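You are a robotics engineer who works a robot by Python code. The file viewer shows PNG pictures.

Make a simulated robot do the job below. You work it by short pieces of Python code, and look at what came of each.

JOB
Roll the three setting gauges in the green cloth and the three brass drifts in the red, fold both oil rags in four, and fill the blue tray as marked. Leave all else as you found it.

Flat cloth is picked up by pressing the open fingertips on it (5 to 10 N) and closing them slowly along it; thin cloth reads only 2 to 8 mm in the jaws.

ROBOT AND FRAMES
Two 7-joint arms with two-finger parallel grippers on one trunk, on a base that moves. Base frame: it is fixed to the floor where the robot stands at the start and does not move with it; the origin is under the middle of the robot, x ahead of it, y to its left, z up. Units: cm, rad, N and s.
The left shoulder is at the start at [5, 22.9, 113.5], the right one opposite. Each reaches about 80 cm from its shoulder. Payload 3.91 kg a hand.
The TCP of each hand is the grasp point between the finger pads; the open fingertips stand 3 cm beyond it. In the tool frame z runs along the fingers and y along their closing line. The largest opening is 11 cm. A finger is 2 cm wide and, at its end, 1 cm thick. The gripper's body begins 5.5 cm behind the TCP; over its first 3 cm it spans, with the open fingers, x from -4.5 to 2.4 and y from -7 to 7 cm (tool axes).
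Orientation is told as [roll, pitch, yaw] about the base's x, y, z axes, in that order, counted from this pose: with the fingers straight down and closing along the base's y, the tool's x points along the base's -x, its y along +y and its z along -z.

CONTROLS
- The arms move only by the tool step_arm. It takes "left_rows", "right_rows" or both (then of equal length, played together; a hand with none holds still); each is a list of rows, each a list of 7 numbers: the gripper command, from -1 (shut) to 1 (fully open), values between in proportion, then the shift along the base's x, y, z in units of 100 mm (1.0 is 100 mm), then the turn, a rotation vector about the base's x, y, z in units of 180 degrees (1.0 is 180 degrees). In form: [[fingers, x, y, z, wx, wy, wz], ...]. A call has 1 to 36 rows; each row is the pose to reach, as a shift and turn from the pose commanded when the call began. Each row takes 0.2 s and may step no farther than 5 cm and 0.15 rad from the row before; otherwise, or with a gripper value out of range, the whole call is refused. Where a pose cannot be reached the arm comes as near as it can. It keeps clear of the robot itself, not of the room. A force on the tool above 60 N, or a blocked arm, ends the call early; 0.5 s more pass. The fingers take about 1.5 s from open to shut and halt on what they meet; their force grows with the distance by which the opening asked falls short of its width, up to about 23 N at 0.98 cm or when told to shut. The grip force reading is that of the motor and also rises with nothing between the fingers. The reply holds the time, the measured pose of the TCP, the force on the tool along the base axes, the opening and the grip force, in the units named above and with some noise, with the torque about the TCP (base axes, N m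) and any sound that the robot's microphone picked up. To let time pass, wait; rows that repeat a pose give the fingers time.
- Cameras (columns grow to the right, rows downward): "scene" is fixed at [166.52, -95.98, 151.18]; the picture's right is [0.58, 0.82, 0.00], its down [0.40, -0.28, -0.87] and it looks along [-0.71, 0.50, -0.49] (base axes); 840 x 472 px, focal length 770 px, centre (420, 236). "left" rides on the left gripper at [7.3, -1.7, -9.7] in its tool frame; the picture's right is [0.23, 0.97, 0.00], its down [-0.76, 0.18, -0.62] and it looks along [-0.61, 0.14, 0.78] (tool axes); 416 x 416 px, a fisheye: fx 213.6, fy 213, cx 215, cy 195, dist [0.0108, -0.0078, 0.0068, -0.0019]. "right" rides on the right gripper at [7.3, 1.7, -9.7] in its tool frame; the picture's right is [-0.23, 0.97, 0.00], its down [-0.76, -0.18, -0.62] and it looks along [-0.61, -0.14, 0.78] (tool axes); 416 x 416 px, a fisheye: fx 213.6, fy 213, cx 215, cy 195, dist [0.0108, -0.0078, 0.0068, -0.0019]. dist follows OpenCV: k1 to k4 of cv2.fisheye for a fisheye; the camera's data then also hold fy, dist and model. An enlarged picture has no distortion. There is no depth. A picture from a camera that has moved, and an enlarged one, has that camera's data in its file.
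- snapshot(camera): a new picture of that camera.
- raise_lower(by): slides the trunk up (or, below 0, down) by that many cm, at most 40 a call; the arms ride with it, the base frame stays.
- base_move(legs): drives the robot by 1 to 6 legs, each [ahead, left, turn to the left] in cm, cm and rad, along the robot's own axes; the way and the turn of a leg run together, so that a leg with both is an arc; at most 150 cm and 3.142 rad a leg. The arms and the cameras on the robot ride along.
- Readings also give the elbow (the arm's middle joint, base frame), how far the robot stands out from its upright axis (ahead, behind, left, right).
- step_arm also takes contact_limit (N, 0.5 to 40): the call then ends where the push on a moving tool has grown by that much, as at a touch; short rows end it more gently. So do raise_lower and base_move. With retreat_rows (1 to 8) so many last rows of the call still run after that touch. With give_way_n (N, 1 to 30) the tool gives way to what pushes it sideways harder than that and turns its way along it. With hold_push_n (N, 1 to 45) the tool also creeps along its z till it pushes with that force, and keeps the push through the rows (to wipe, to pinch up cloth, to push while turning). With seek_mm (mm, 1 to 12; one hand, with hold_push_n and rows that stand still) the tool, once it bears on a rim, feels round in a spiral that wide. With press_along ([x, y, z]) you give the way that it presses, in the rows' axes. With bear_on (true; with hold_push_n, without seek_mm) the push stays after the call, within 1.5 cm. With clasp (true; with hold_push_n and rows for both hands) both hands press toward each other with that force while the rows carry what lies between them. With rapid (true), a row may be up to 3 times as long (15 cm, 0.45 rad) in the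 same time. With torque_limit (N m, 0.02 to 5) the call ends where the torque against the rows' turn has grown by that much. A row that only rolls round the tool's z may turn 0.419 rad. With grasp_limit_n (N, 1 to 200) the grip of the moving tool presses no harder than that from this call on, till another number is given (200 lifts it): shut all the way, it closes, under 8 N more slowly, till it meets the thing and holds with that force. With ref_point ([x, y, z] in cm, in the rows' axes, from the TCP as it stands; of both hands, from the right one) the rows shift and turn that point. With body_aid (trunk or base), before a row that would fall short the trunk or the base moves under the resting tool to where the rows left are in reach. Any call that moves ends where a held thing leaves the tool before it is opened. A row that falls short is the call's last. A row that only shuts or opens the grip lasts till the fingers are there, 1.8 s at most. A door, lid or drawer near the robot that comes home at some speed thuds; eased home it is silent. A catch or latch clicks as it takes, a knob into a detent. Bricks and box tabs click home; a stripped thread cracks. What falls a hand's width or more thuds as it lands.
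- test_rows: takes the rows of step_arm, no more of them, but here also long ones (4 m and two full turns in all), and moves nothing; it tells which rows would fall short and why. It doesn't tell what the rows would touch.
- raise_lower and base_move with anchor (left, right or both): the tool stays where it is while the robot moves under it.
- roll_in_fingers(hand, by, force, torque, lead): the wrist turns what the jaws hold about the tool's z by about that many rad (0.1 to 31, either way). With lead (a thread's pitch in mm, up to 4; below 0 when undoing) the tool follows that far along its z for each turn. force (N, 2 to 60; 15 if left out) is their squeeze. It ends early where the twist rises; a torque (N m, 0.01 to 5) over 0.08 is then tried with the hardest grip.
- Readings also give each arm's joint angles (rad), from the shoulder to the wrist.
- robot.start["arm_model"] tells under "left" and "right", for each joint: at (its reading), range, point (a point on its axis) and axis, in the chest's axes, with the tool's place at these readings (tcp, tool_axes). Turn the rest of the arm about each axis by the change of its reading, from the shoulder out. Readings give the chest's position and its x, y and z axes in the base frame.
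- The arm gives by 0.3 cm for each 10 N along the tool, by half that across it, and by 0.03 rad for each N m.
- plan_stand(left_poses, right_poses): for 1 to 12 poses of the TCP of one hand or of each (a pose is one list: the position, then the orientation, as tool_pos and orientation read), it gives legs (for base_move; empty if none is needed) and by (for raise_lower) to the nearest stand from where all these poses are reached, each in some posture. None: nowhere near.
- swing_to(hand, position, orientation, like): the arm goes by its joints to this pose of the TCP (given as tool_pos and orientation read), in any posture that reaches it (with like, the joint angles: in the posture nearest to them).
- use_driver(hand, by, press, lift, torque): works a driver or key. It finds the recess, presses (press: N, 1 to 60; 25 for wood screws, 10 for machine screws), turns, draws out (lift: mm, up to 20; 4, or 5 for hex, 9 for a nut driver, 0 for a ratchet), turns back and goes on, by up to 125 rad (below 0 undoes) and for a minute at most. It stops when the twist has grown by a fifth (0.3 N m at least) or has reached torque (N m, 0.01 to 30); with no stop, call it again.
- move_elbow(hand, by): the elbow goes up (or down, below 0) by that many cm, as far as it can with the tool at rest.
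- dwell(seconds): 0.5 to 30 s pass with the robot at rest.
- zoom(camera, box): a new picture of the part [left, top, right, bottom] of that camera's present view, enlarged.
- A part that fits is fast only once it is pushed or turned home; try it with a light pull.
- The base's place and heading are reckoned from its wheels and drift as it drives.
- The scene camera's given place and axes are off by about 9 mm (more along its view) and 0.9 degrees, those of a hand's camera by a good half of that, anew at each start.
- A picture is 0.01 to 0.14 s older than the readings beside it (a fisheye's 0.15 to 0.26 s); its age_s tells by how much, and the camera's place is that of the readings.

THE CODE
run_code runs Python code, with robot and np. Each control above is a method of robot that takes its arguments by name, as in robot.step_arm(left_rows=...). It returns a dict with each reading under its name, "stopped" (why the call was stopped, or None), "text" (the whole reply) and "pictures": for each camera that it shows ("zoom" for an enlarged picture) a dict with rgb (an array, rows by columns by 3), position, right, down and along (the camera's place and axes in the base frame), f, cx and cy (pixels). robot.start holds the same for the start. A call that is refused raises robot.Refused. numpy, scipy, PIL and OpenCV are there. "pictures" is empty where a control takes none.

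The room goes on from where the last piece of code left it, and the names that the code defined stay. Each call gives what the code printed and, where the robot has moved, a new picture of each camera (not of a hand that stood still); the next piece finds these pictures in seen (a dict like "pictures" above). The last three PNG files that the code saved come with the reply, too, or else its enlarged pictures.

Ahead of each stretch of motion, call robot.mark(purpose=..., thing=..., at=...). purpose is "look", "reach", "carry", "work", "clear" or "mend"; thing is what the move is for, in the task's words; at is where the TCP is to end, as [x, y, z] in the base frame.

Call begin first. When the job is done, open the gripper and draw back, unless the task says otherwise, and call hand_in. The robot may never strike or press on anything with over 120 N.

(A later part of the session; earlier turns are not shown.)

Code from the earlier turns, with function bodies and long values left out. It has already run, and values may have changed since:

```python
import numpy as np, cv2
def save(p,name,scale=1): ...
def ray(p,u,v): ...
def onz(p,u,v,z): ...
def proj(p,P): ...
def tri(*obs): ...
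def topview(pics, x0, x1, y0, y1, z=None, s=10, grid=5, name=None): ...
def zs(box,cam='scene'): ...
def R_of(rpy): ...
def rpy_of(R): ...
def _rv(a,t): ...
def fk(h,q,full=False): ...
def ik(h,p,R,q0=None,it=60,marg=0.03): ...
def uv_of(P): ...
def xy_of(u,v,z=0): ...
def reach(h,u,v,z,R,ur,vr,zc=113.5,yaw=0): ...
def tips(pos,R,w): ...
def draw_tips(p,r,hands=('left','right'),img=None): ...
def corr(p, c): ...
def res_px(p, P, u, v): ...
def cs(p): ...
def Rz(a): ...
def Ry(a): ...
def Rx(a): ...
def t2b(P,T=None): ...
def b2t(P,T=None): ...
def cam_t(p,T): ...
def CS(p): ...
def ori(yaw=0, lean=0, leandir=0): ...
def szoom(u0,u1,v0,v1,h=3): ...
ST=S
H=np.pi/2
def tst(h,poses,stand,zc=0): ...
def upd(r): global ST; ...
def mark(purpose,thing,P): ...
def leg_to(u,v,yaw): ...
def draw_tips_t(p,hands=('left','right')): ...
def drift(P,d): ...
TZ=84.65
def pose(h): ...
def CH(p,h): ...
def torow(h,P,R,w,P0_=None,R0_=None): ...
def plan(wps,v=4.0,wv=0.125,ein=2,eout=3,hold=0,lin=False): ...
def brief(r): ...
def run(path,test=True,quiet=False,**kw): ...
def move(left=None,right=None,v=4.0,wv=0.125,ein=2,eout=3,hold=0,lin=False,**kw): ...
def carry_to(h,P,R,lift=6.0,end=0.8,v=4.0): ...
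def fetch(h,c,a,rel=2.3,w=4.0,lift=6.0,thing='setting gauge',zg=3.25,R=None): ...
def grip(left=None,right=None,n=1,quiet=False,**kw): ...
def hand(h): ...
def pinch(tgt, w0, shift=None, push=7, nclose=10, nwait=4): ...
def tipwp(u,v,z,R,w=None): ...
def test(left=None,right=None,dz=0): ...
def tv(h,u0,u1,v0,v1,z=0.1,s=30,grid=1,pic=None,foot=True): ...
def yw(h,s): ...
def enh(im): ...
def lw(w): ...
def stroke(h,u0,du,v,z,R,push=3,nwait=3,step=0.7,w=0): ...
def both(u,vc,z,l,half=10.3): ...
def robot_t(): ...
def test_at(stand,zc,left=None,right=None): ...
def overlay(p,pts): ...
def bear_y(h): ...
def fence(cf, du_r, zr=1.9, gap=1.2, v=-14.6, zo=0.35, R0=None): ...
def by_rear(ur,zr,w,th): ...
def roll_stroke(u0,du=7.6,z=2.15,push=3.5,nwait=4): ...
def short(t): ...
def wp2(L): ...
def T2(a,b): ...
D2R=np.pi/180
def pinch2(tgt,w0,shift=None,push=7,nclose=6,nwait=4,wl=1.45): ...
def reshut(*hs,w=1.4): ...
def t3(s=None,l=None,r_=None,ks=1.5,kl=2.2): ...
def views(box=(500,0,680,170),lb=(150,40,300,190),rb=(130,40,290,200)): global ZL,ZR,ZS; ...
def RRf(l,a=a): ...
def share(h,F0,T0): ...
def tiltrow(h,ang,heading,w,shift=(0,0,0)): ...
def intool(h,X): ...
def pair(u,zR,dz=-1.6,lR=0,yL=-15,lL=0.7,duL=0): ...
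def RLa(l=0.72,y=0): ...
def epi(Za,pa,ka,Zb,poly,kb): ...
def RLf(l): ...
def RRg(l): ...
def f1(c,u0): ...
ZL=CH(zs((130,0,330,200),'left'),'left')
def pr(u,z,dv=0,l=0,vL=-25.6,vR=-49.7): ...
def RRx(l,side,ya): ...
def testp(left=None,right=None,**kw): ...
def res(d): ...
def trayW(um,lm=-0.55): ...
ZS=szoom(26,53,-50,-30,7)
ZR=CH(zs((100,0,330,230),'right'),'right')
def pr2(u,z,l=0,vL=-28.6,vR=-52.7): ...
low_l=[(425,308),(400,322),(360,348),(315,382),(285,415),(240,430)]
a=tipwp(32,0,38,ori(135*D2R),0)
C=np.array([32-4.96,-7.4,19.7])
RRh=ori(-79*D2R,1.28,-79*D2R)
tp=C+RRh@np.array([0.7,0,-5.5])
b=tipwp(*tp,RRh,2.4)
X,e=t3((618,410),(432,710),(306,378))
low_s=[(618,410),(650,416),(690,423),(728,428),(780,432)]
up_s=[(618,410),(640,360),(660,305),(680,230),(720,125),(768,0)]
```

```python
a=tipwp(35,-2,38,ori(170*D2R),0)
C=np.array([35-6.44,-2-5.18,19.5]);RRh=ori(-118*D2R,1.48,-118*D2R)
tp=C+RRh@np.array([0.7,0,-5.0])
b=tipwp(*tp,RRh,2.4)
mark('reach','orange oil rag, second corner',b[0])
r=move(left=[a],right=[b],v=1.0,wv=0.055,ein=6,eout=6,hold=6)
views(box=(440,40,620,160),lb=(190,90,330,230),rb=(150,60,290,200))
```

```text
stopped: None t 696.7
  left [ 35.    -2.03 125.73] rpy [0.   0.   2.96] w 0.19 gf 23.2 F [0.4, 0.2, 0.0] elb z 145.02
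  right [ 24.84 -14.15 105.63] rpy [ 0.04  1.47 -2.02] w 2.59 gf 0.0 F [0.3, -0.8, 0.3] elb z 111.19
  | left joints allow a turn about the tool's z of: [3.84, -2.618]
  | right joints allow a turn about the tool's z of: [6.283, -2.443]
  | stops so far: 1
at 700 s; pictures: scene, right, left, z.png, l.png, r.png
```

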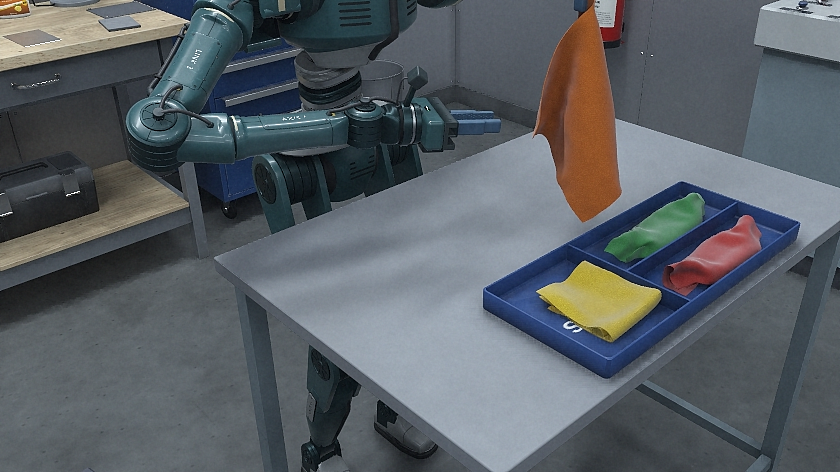

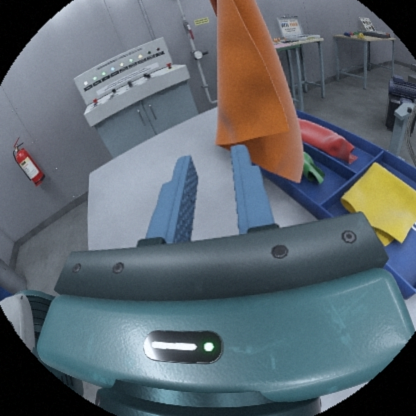

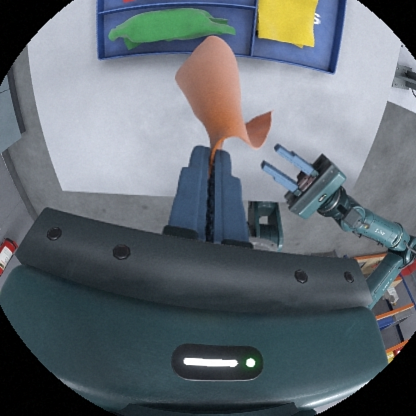

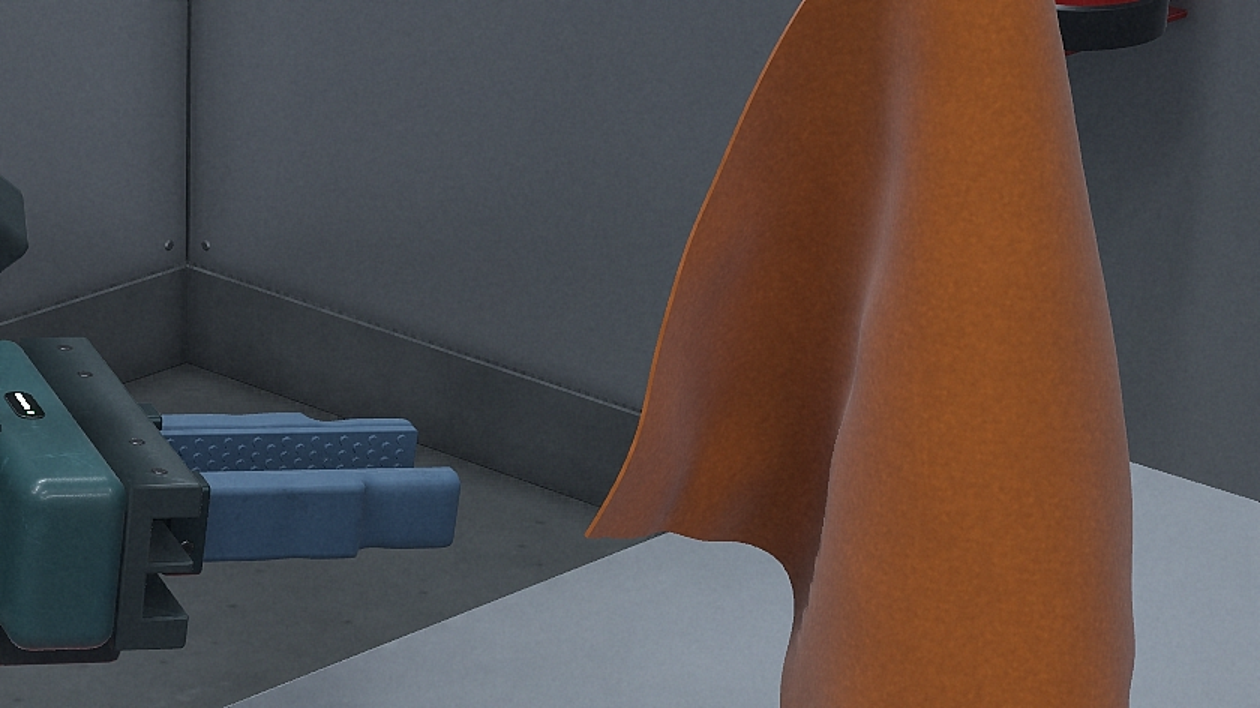

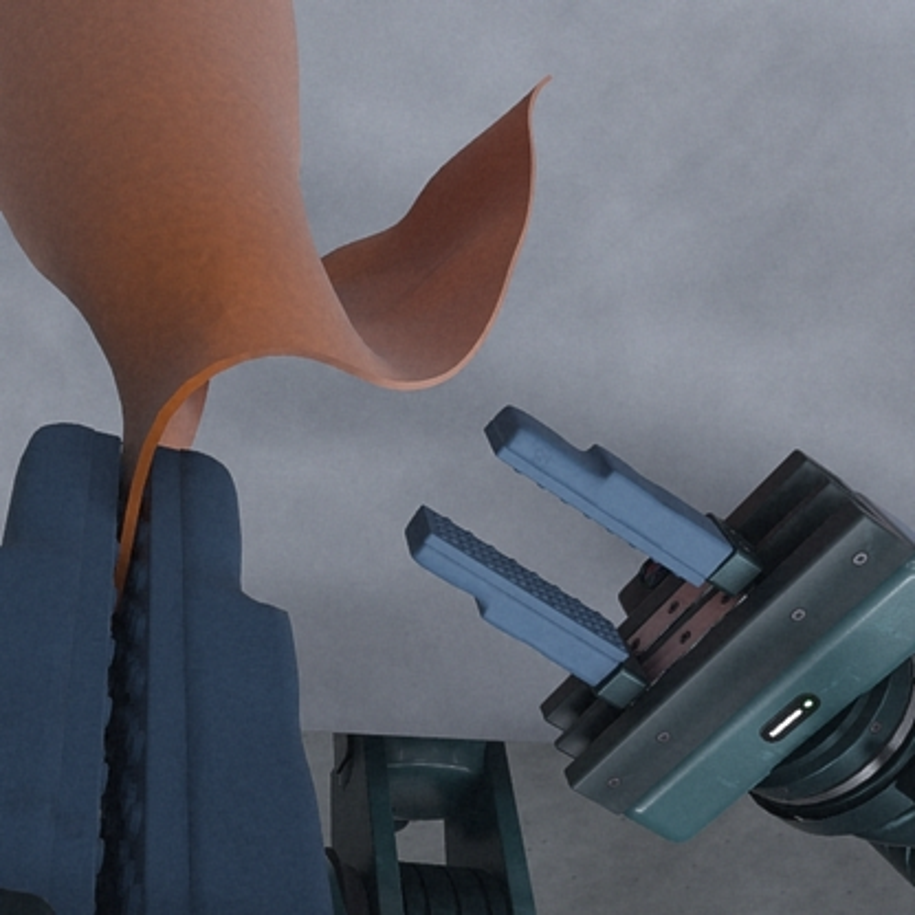

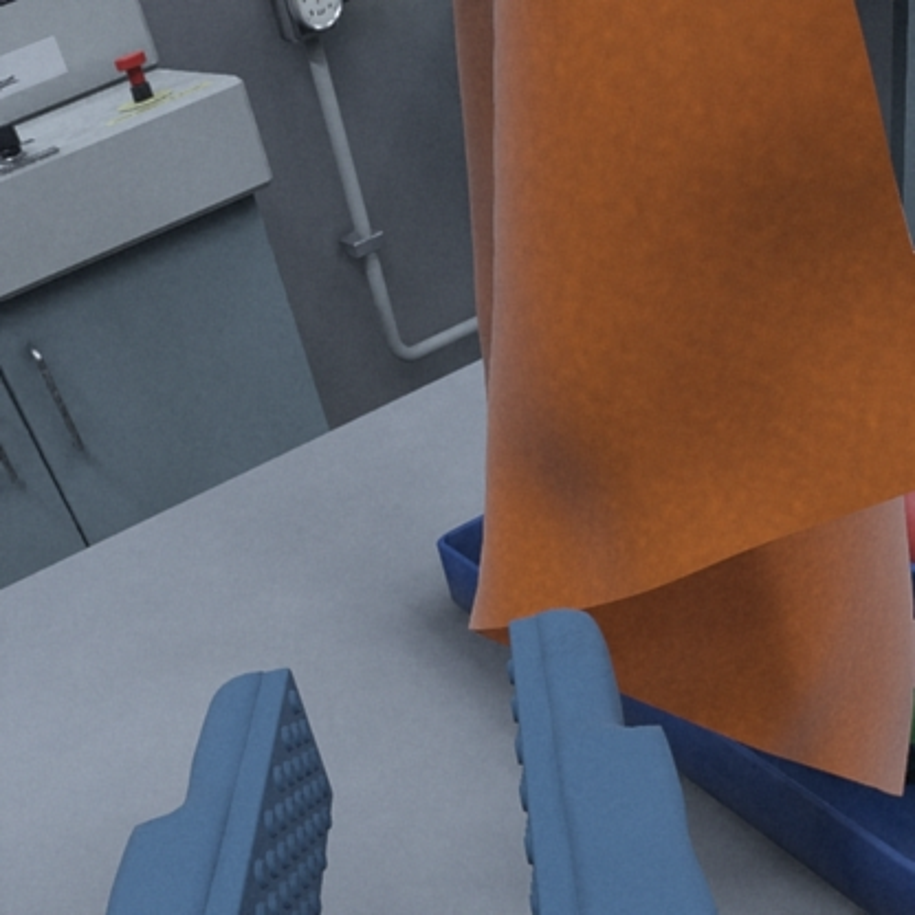

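```python
r=upd(robot.dwell(seconds=2.0))
views(box=(480,70,620,160),lb=(220,90,320,190),rb=(200,70,320,190))
```

```text
at 703 s; pictures: scene, z.png, l.png, r.png
```

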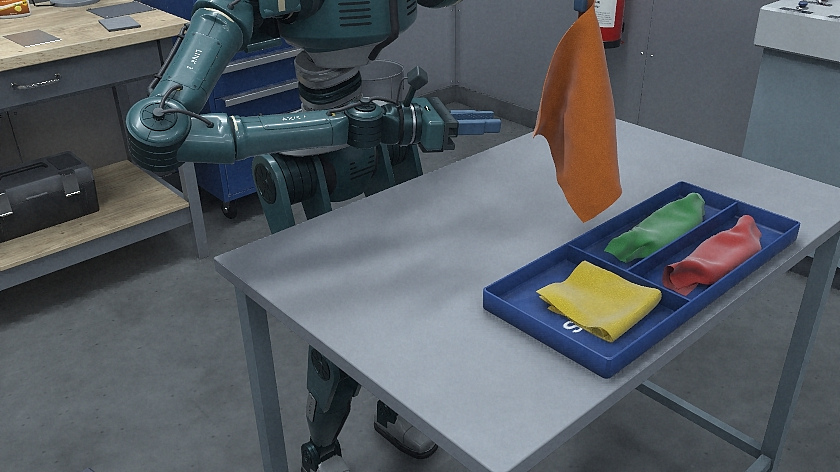

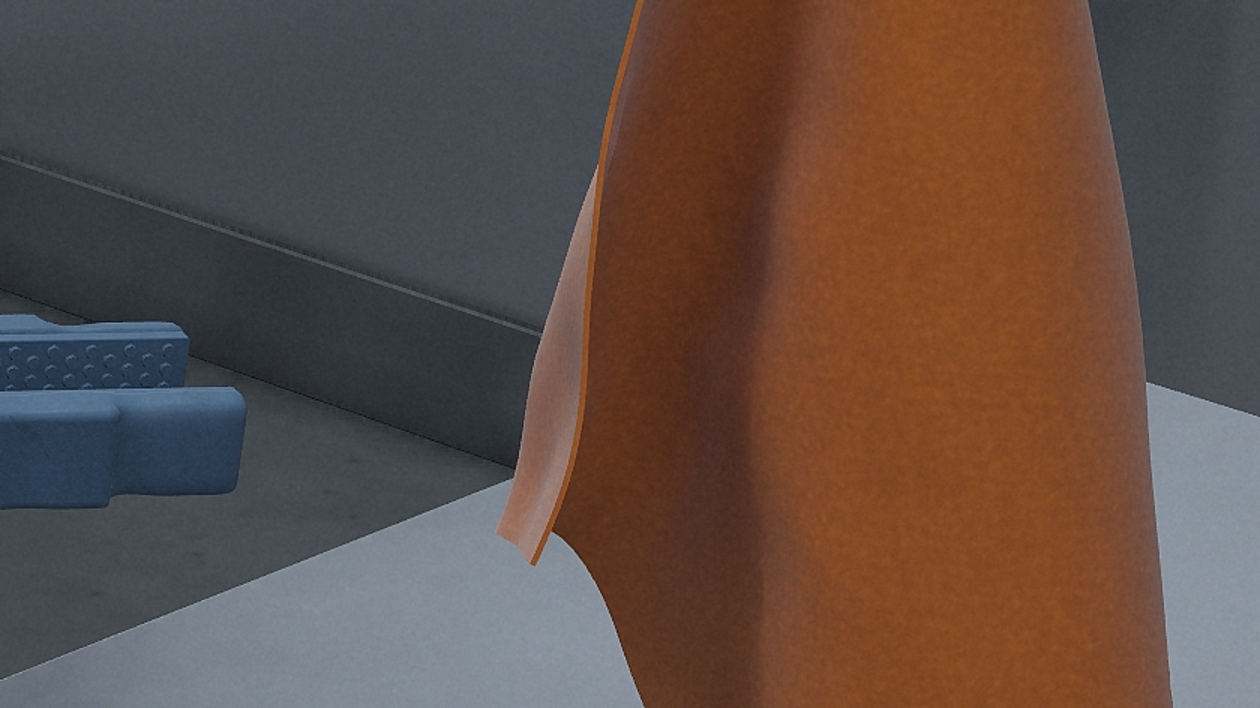

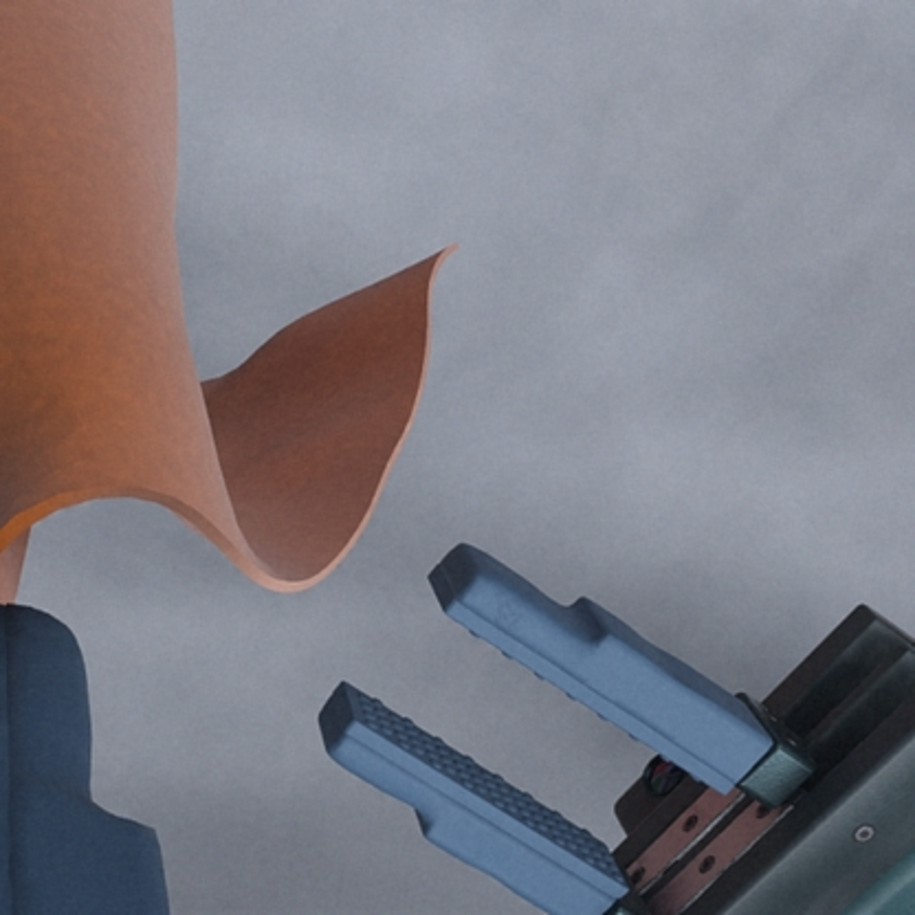

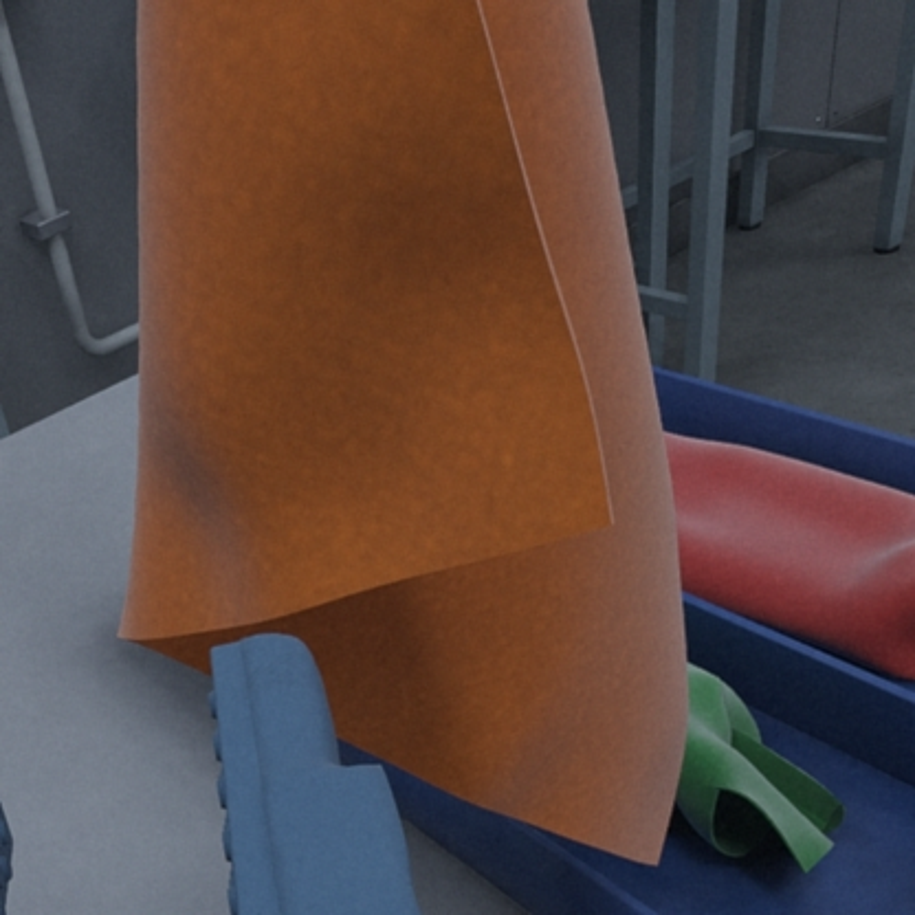

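```python
import time
X,e=t3((533,566),(457,245),(613,524));print(X,e)
def ormask(rgb):
    a=np.asarray(rgb).astype(float);return (a[...,0]>1.25*a[...,2])&(a[...,0]>1.15*a[...,1])&(a[...,0]>50)
def track(n=12,box=(220,90,320,190)):
    for i in range(n):
        rr=robot.zoom(camera='left',box=list(box));m=ormask(rr['pictures']['zoom']['rgb'])
        m=cv2.morphologyEx(m.astype(np.uint8),cv2.MORPH_OPEN,np.ones((2,2),np.uint8))>0
        ys,xs=np.nonzero(m[:260]);j=np.argmax(xs-0.6*ys);print(rr.get('time_s'),xs[j]*2.2,ys[j]*2.2)
track()
```

```text
[ 34.38 -10.75  19.71] [0.44, 0.41, 0.1]
None 451.00000000000006 250.8
None 446.6 253.00000000000003
None 451.00000000000006 250.8
None 448.8 253.00000000000003
None 448.8 253.00000000000003
None 446.6 253.00000000000003
None 451.00000000000006 250.8
None 446.6 253.00000000000003
None 446.6 253.00000000000003
None 451.00000000000006 250.8
None 446.6 253.00000000000003
None 451.00000000000006 250.8
at 703 s; pictures: 1157_zoom.png, 1158_zoom.png, 1159_zoom.png
```

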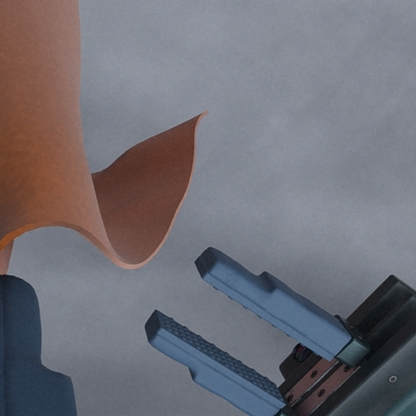

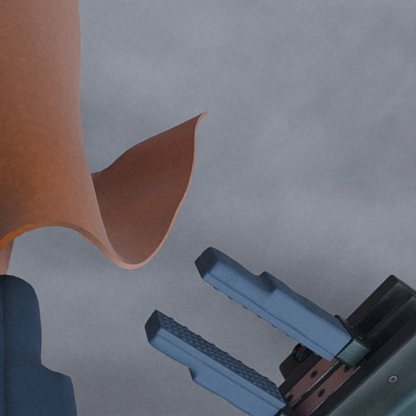

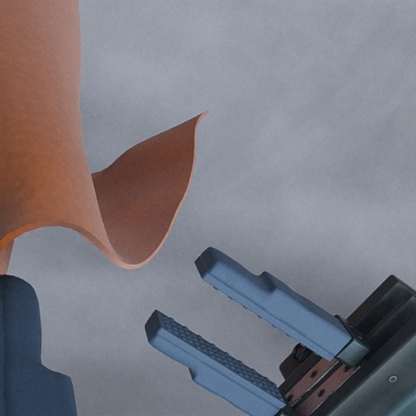

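```python
C=np.array([34.7,-11.0,19.7])
for hd in (-58,-66,-74):
    RRh=ori(hd*D2R,1.3,hd*D2R)
    W=[tipwp(30,-15.5,21.5,ori(-90*D2R,1.38,-90*D2R),3.2),tipwp(*(C+RRh@np.array([0.7,0,-4.0])),RRh,3.6)]
    t=testp(None,W+[tipwp(*(C+RRh@np.array([0.7,0,2.0])),RRh,3.6)],v=2.5,wv=0.11);print(hd,t)
    if t=='OK': break
mark('reach','orange oil rag, second corner',W[-1][0])
r=move(right=W,v=2.5,wv=0.11,hold=2)
views(box=(480,70,620,160),lb=(220,50,340,170),rb=(150,70,280,200))
```

```text
-58 OK
stopped: None t 706.2
  left [ 35.03  -2.02 125.71] rpy [0.   0.   2.96] w 0.19 gf 22.9 F [0.5, 0.2, -0.1] elb z 145.02
  right [ 38.15 -16.54 106.9 ] rpy [ 0.01  1.31 -1.01] w 3.38 gf 0.0 F [0.2, -0.2, 0.0] elb z 117.61
  | right joints allow a turn about the tool's z of: [5.061, -1.222]
  | stops so far: 1
at 707 s; pictures: scene, right, z.png, l.png, r.png
```

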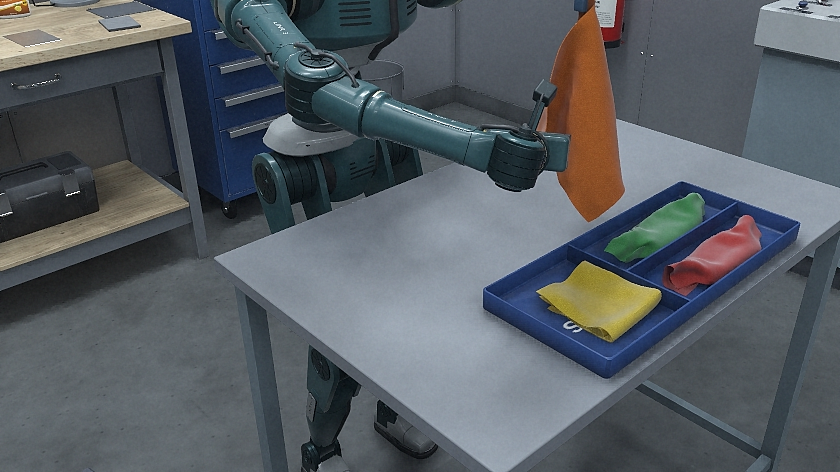

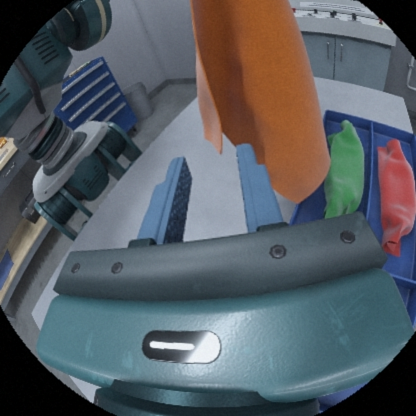

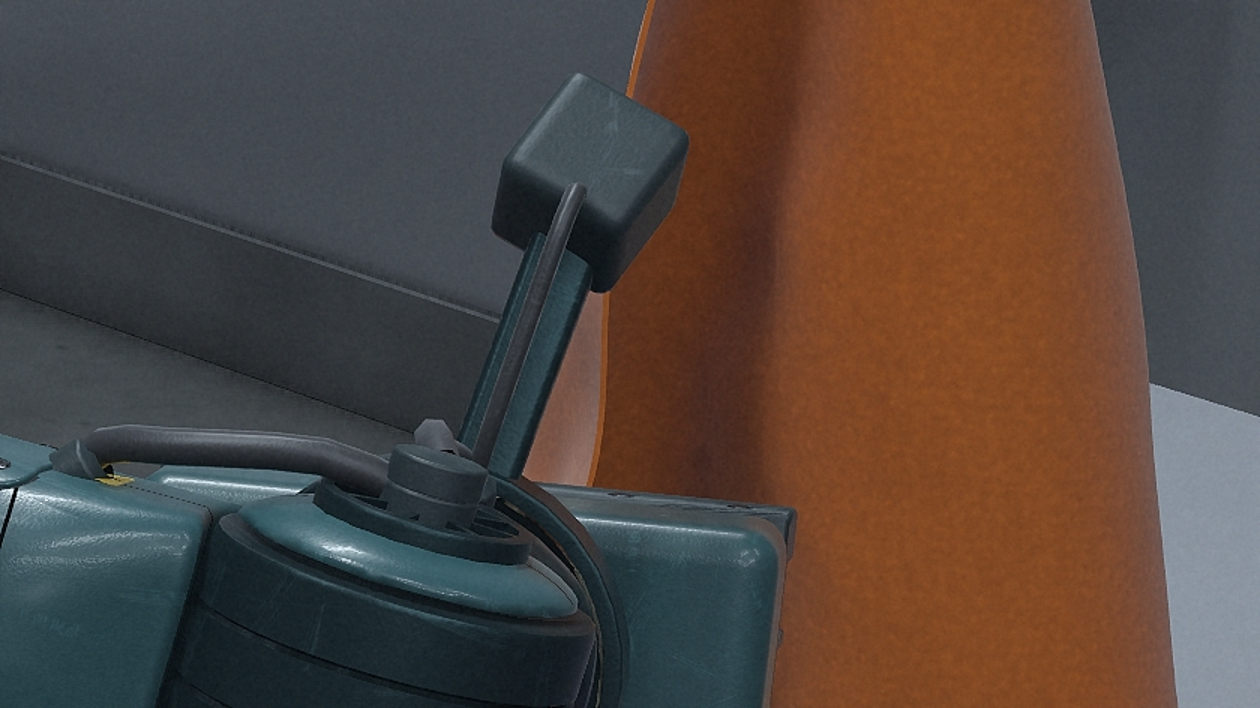

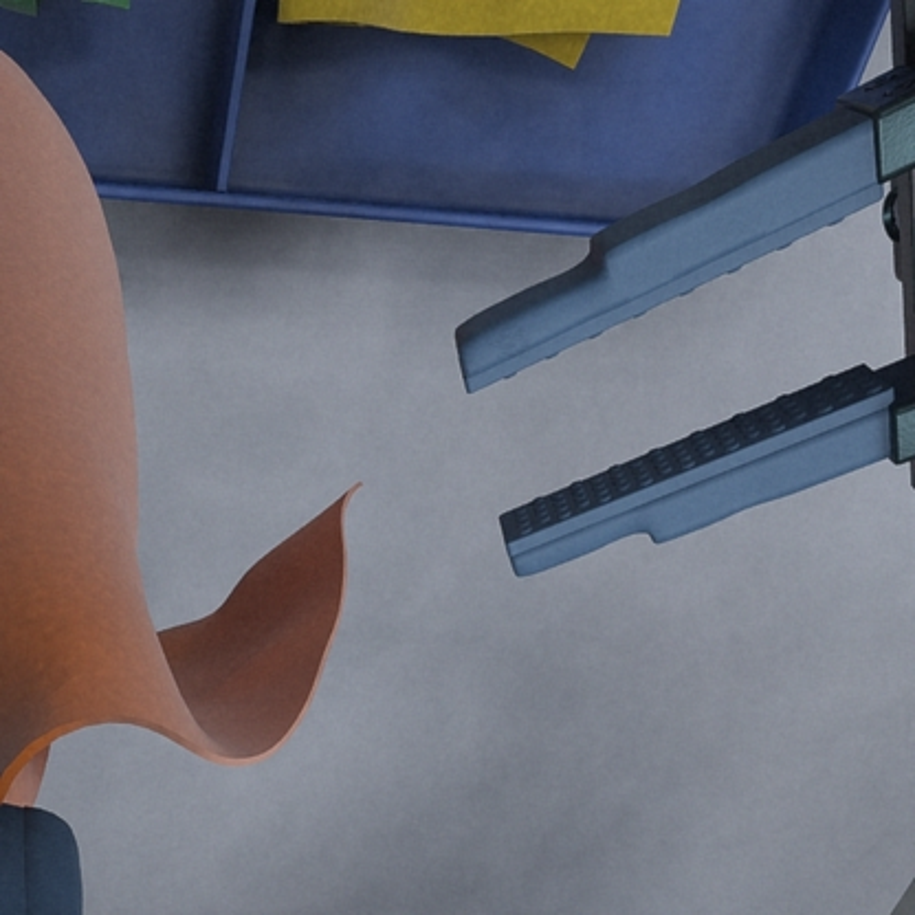

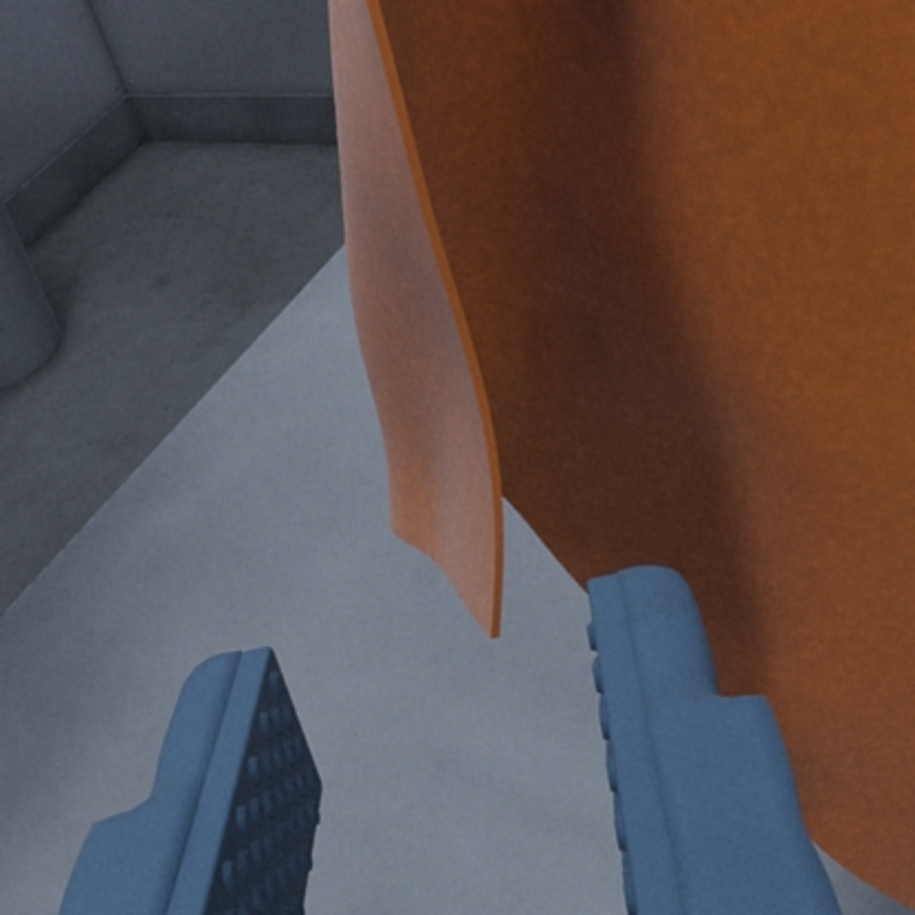

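```python
P,R=pose('right');w=ST['right_grip_width']
tp=np.array([P+R@np.array([1,s*w/2,3]) for s in (1,-1)]);pp=proj(ZL,tp)*2.2;print(pp)
dpx=np.array([[469,393],[508,543]]).mean(0)-pp.mean(0);print(dpx)
X,e=t3(None,tuple(np.array((360,484))-dpx),(495,637));c=intool('right',X);print(X,e,c)
Pn=P+R@np.array([c[0]+0.7,np.clip(c[1]-0.1,-0.5,0.5),c[2]+1.9])
print(Pn-P)
if abs(c[0]+0.7)<1.3 and 2<c[2]<5:
    mark('reach','orange oil rag, second corner',Pn)
    r=move(right=[(Pn,R,3.0)],v=1.5)
    views(box=(480,70,620,160),lb=(220,50,340,170),rb=(150,90,270,210))
```

```text
[[493.67 417.15]
 [526.5  559.6 ]]
[-21.59 -20.37]
[ 35.59 -11.77  19.95] [0.09, 0.09] [-0.81  0.33  2.82]
[-2.19  3.97 -1.34]
stopped: None t 708.3
  left [ 35.02  -2.01 125.71] rpy [0.   0.   2.96] w 0.19 gf 23.1 F [0.5, 0.3, -0.1] elb z 145.02
  right [ 35.98 -12.51 105.53] rpy [ 0.01  1.31 -1.  ] w 3.08 gf 0.2 F [0.3, -0.4, -0.1] elb z 117.01
  | right joints allow a turn about the tool's z of: [5.061, -1.396]
  | stops so far: 1
at 708 s; pictures: scene, right, z.png, l.png, r.png
```

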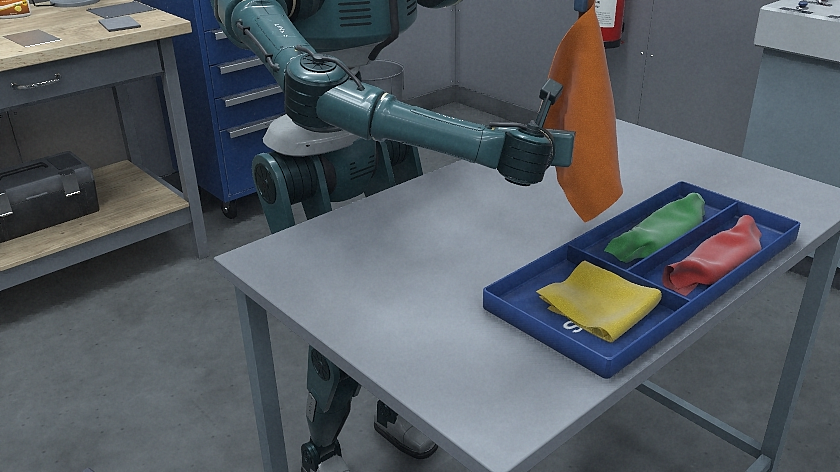

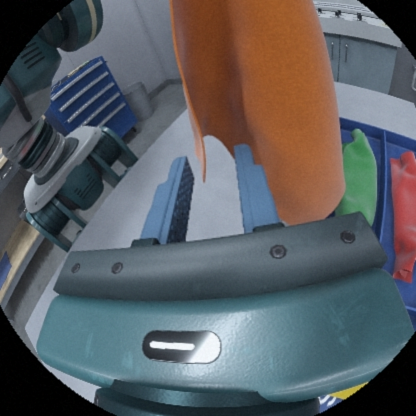

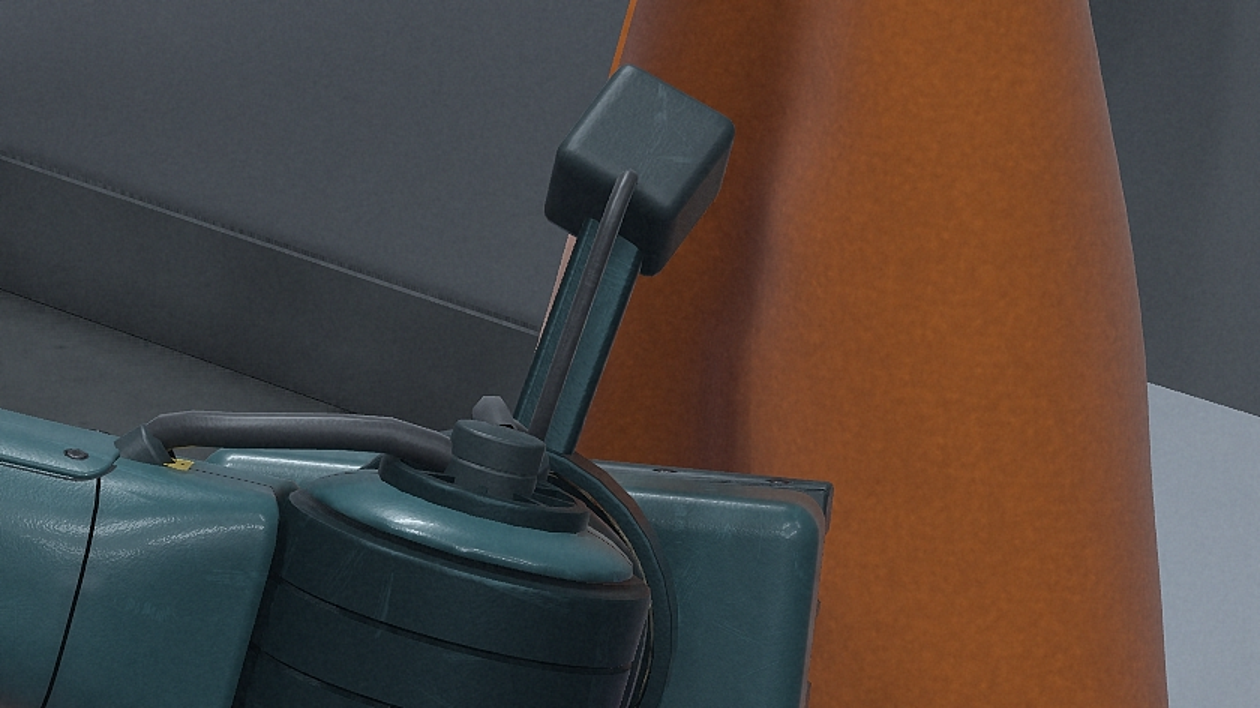

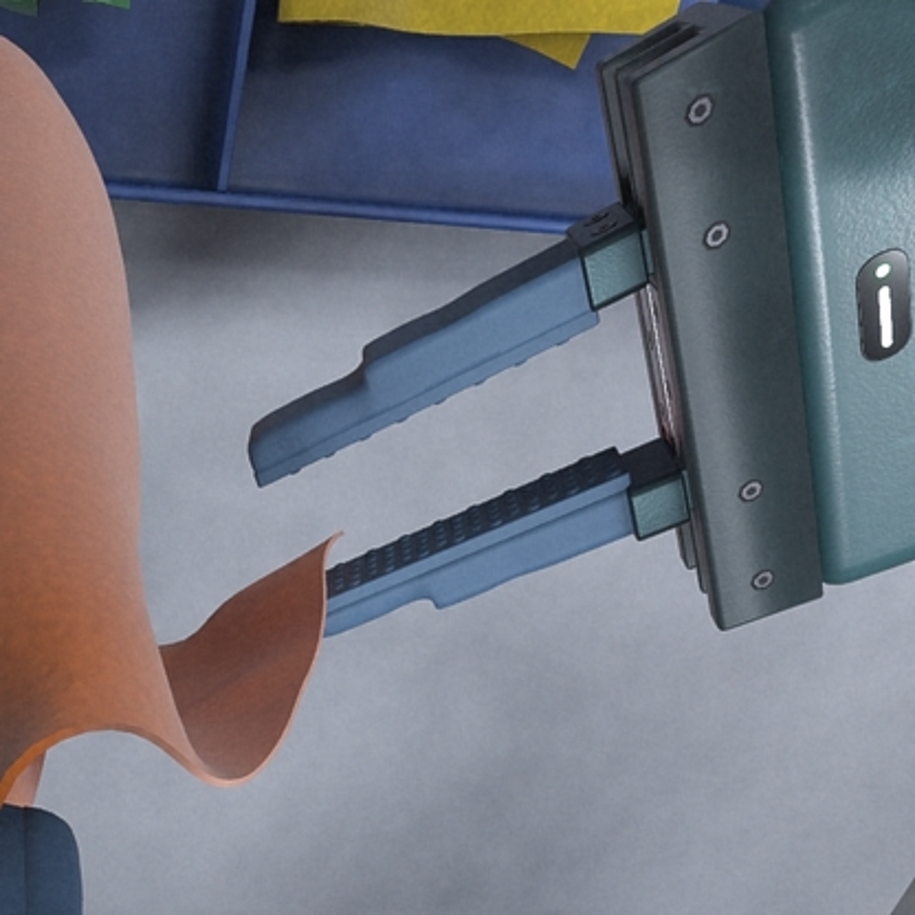

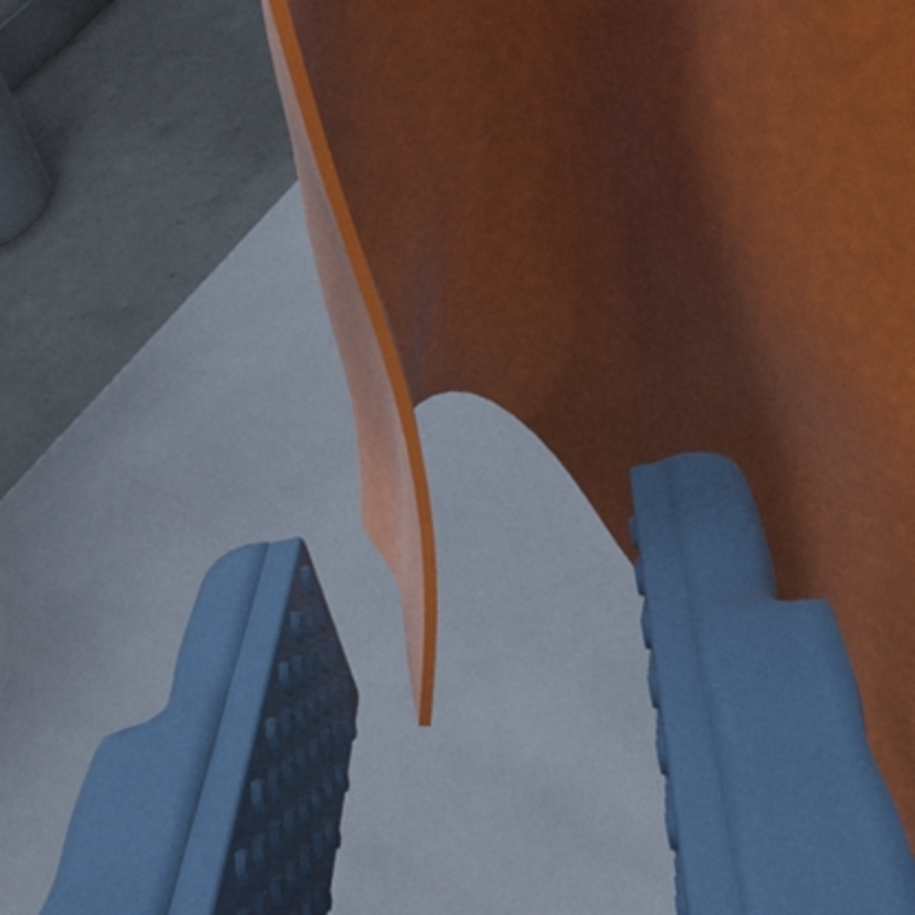

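```python
P,R=pose('right');Pn=P+R@np.array([0.1,-0.2,0.4])
r=run({'right':[(Pn,R,2.0),(Pn,R,0),(Pn,R,0),(Pn,R,0)]},test=False)
if 0.1<ST['right_grip_width']<0.5 and ST['right_finger_force']>15:
    L=[tipwp(33,-5,38,ori(145*D2R),0),tipwp(30.5,-10,36.5,ori(120*D2R),0),tipwp(27.5,-15.5,33.8,ori(100*D2R),0),tipwp(25,-20,31,ori(H),0)]
    Rr=[tipwp(32.8,-17,21.3,ori(-68*D2R,1.0,-68*D2R),0),tipwp(30.5,-26.5,23.8,ori(-78*D2R,0.65,-78*D2R),0),tipwp(27.5,-35.5,27.3,ori(-86*D2R,0.3,-86*D2R),0),tipwp(25,-41.5,31,ori(-H),0)]
    for a,b in zip(L,Rr): print(np.linalg.norm(a[0]+3*a[1][:,2]-b[0]-3*b[1][:,2]))
    mark('work','orange oil rag',Rr[-1][0])
    r=move(left=L,right=Rr,v=2.6,wv=0.11,hold=4)
    ZS=CS(zs((270,20,580,300)));save(ZS['rgb'],'z.png',1.5)
```

```text
stopped: None t 709.9
  left [ 35.02  -2.   125.71] rpy [0.   0.   2.96] w 0.19 gf 22.7 F [0.5, 0.2, -0.1] elb z 145.02
  right [ 35.59 -12.31 105.58] rpy [-0.01  1.3  -1.02] w 0.19 gf 23.6 F [0.5, -0.4, -0.2] elb z 116.99
  | right joints allow a turn about the tool's z of: [5.061, -1.396]
  | stops so far: 1
20.565261972559462
20.821623375712086
21.02974084481309
21.5
stopped: None t 714.2
  left [ 25.01 -20.   118.6 ] rpy [0.   0.   1.57] w 0.19 gf 23.5 F [0.0, 0.1, 0.0] elb z 141.7
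  right [ 25.03 -41.49 118.6 ] rpy [ 0.    0.   -1.57] w 0.19 gf 23.2 F [0.7, 0.2, -0.9] elb z 132.38
  | left joints allow a turn about the tool's z of: [2.967, -3.316]
  | right joints allow a turn about the tool's z of: [3.84, -2.269]
  | stops so far: 1
at 715 s; pictures: scene, right, left, z.png
```

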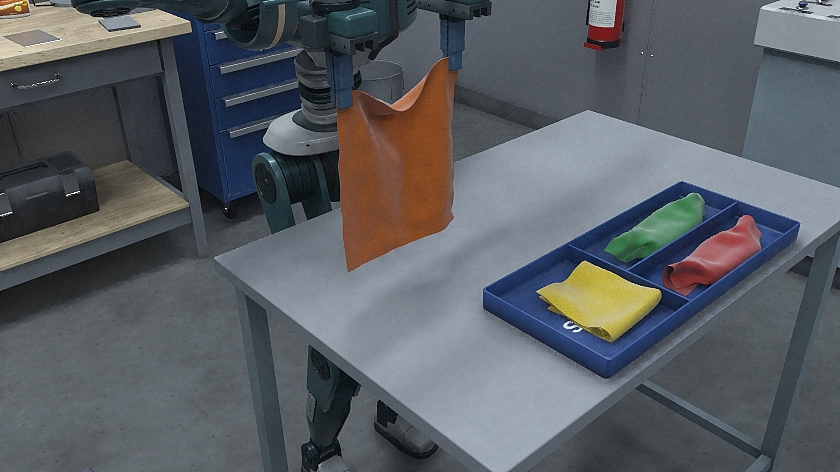

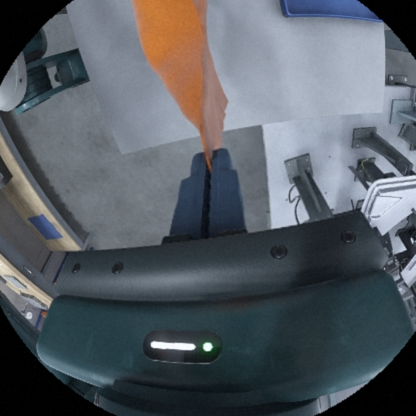

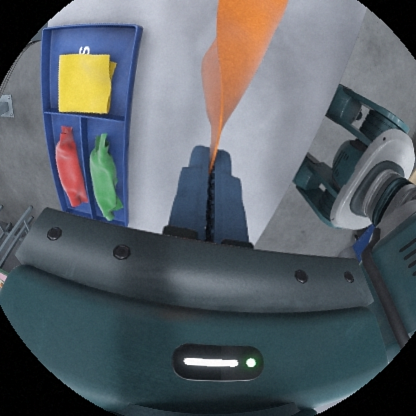

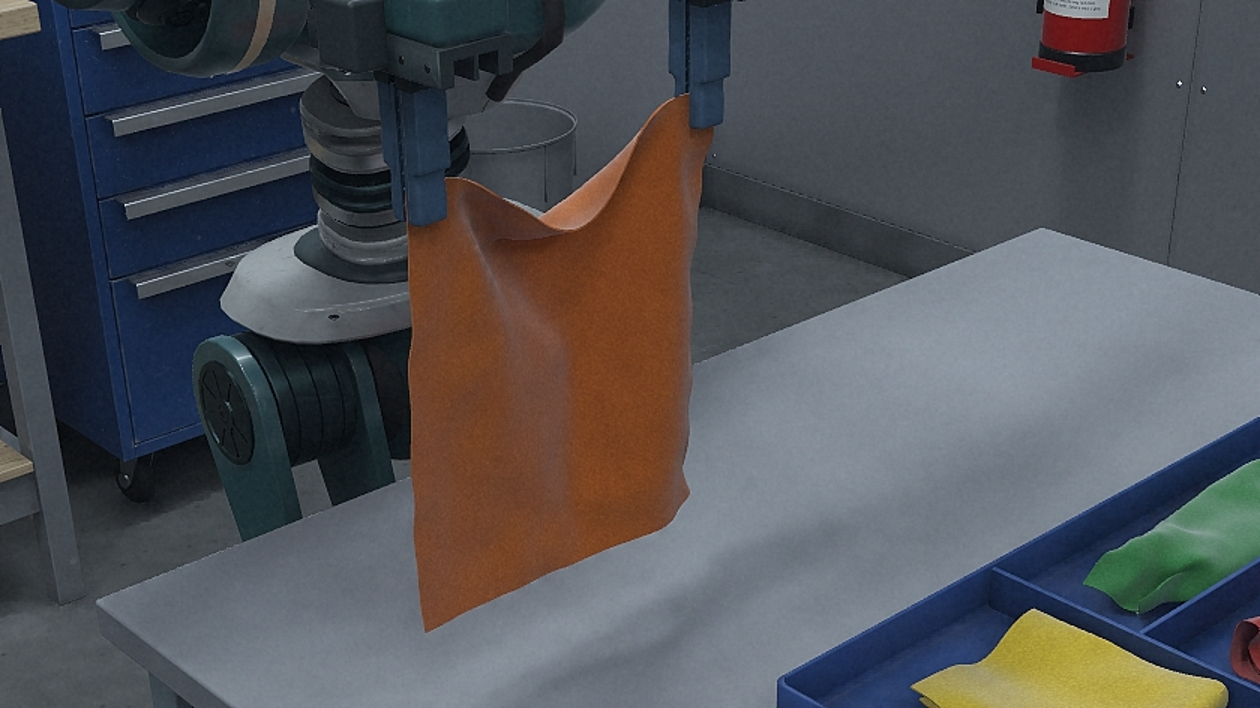

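```python
u0=17.5
def pr(u,z,dv=0,l=0,vL=-25.7,vR=-49.6): return tipwp(u,vL+dv,z,RLf(l),0),tipwp(u,vR+dv,z,RRg(l),0)
a,b=pr(u0,27.6)
mark('carry','orange oil rag',b[0])
r=move(left=[a],right=[b],v=2.2,eout=4,hold=3)
p=szoom(10,28,-54,-22,30);im=cv2.resize(np.ascontiguousarray(p['rgb']).astype(np.uint8),None,fx=1.5,fy=1.5,interpolation=cv2.INTER_CUBIC)
Q=np.array([[u0+.5,-50.7,TZ+29],[u0+.5,-50.7,TZ+3],[u0+.5,-24.7,TZ+3],[u0+.5,-24.7,TZ+29]])
cv2.polylines(im,[np.round(proj(p,Q)*1.5).astype(np.int32)],False,(0,255,255),1,cv2.LINE_AA);save(im,'z.png',1)
save(tv('right',4,44,-60,-34,z=0,s=22,grid=1),'r.png',1)
```

```text
stopped: None t 718.5
  left [ 17.45 -25.72 115.27] rpy [0.   0.   1.57] w 0.19 gf 23.2 F [0.4, -0.2, 0.4] elb z 141.59
  right [ 17.5  -49.62 115.26] rpy [ 0.   -0.   -1.57] w 0.19 gf 22.7 F [0.4, 0.0, -0.6] elb z 125.61
  | left joints allow a turn about the tool's z of: [3.142, -2.094]
  | right joints allow a turn about the tool's z of: [3.84, -1.92]
  | stops so far: 1
at 719 s; pictures: scene, right, left, z.png, r.png
```

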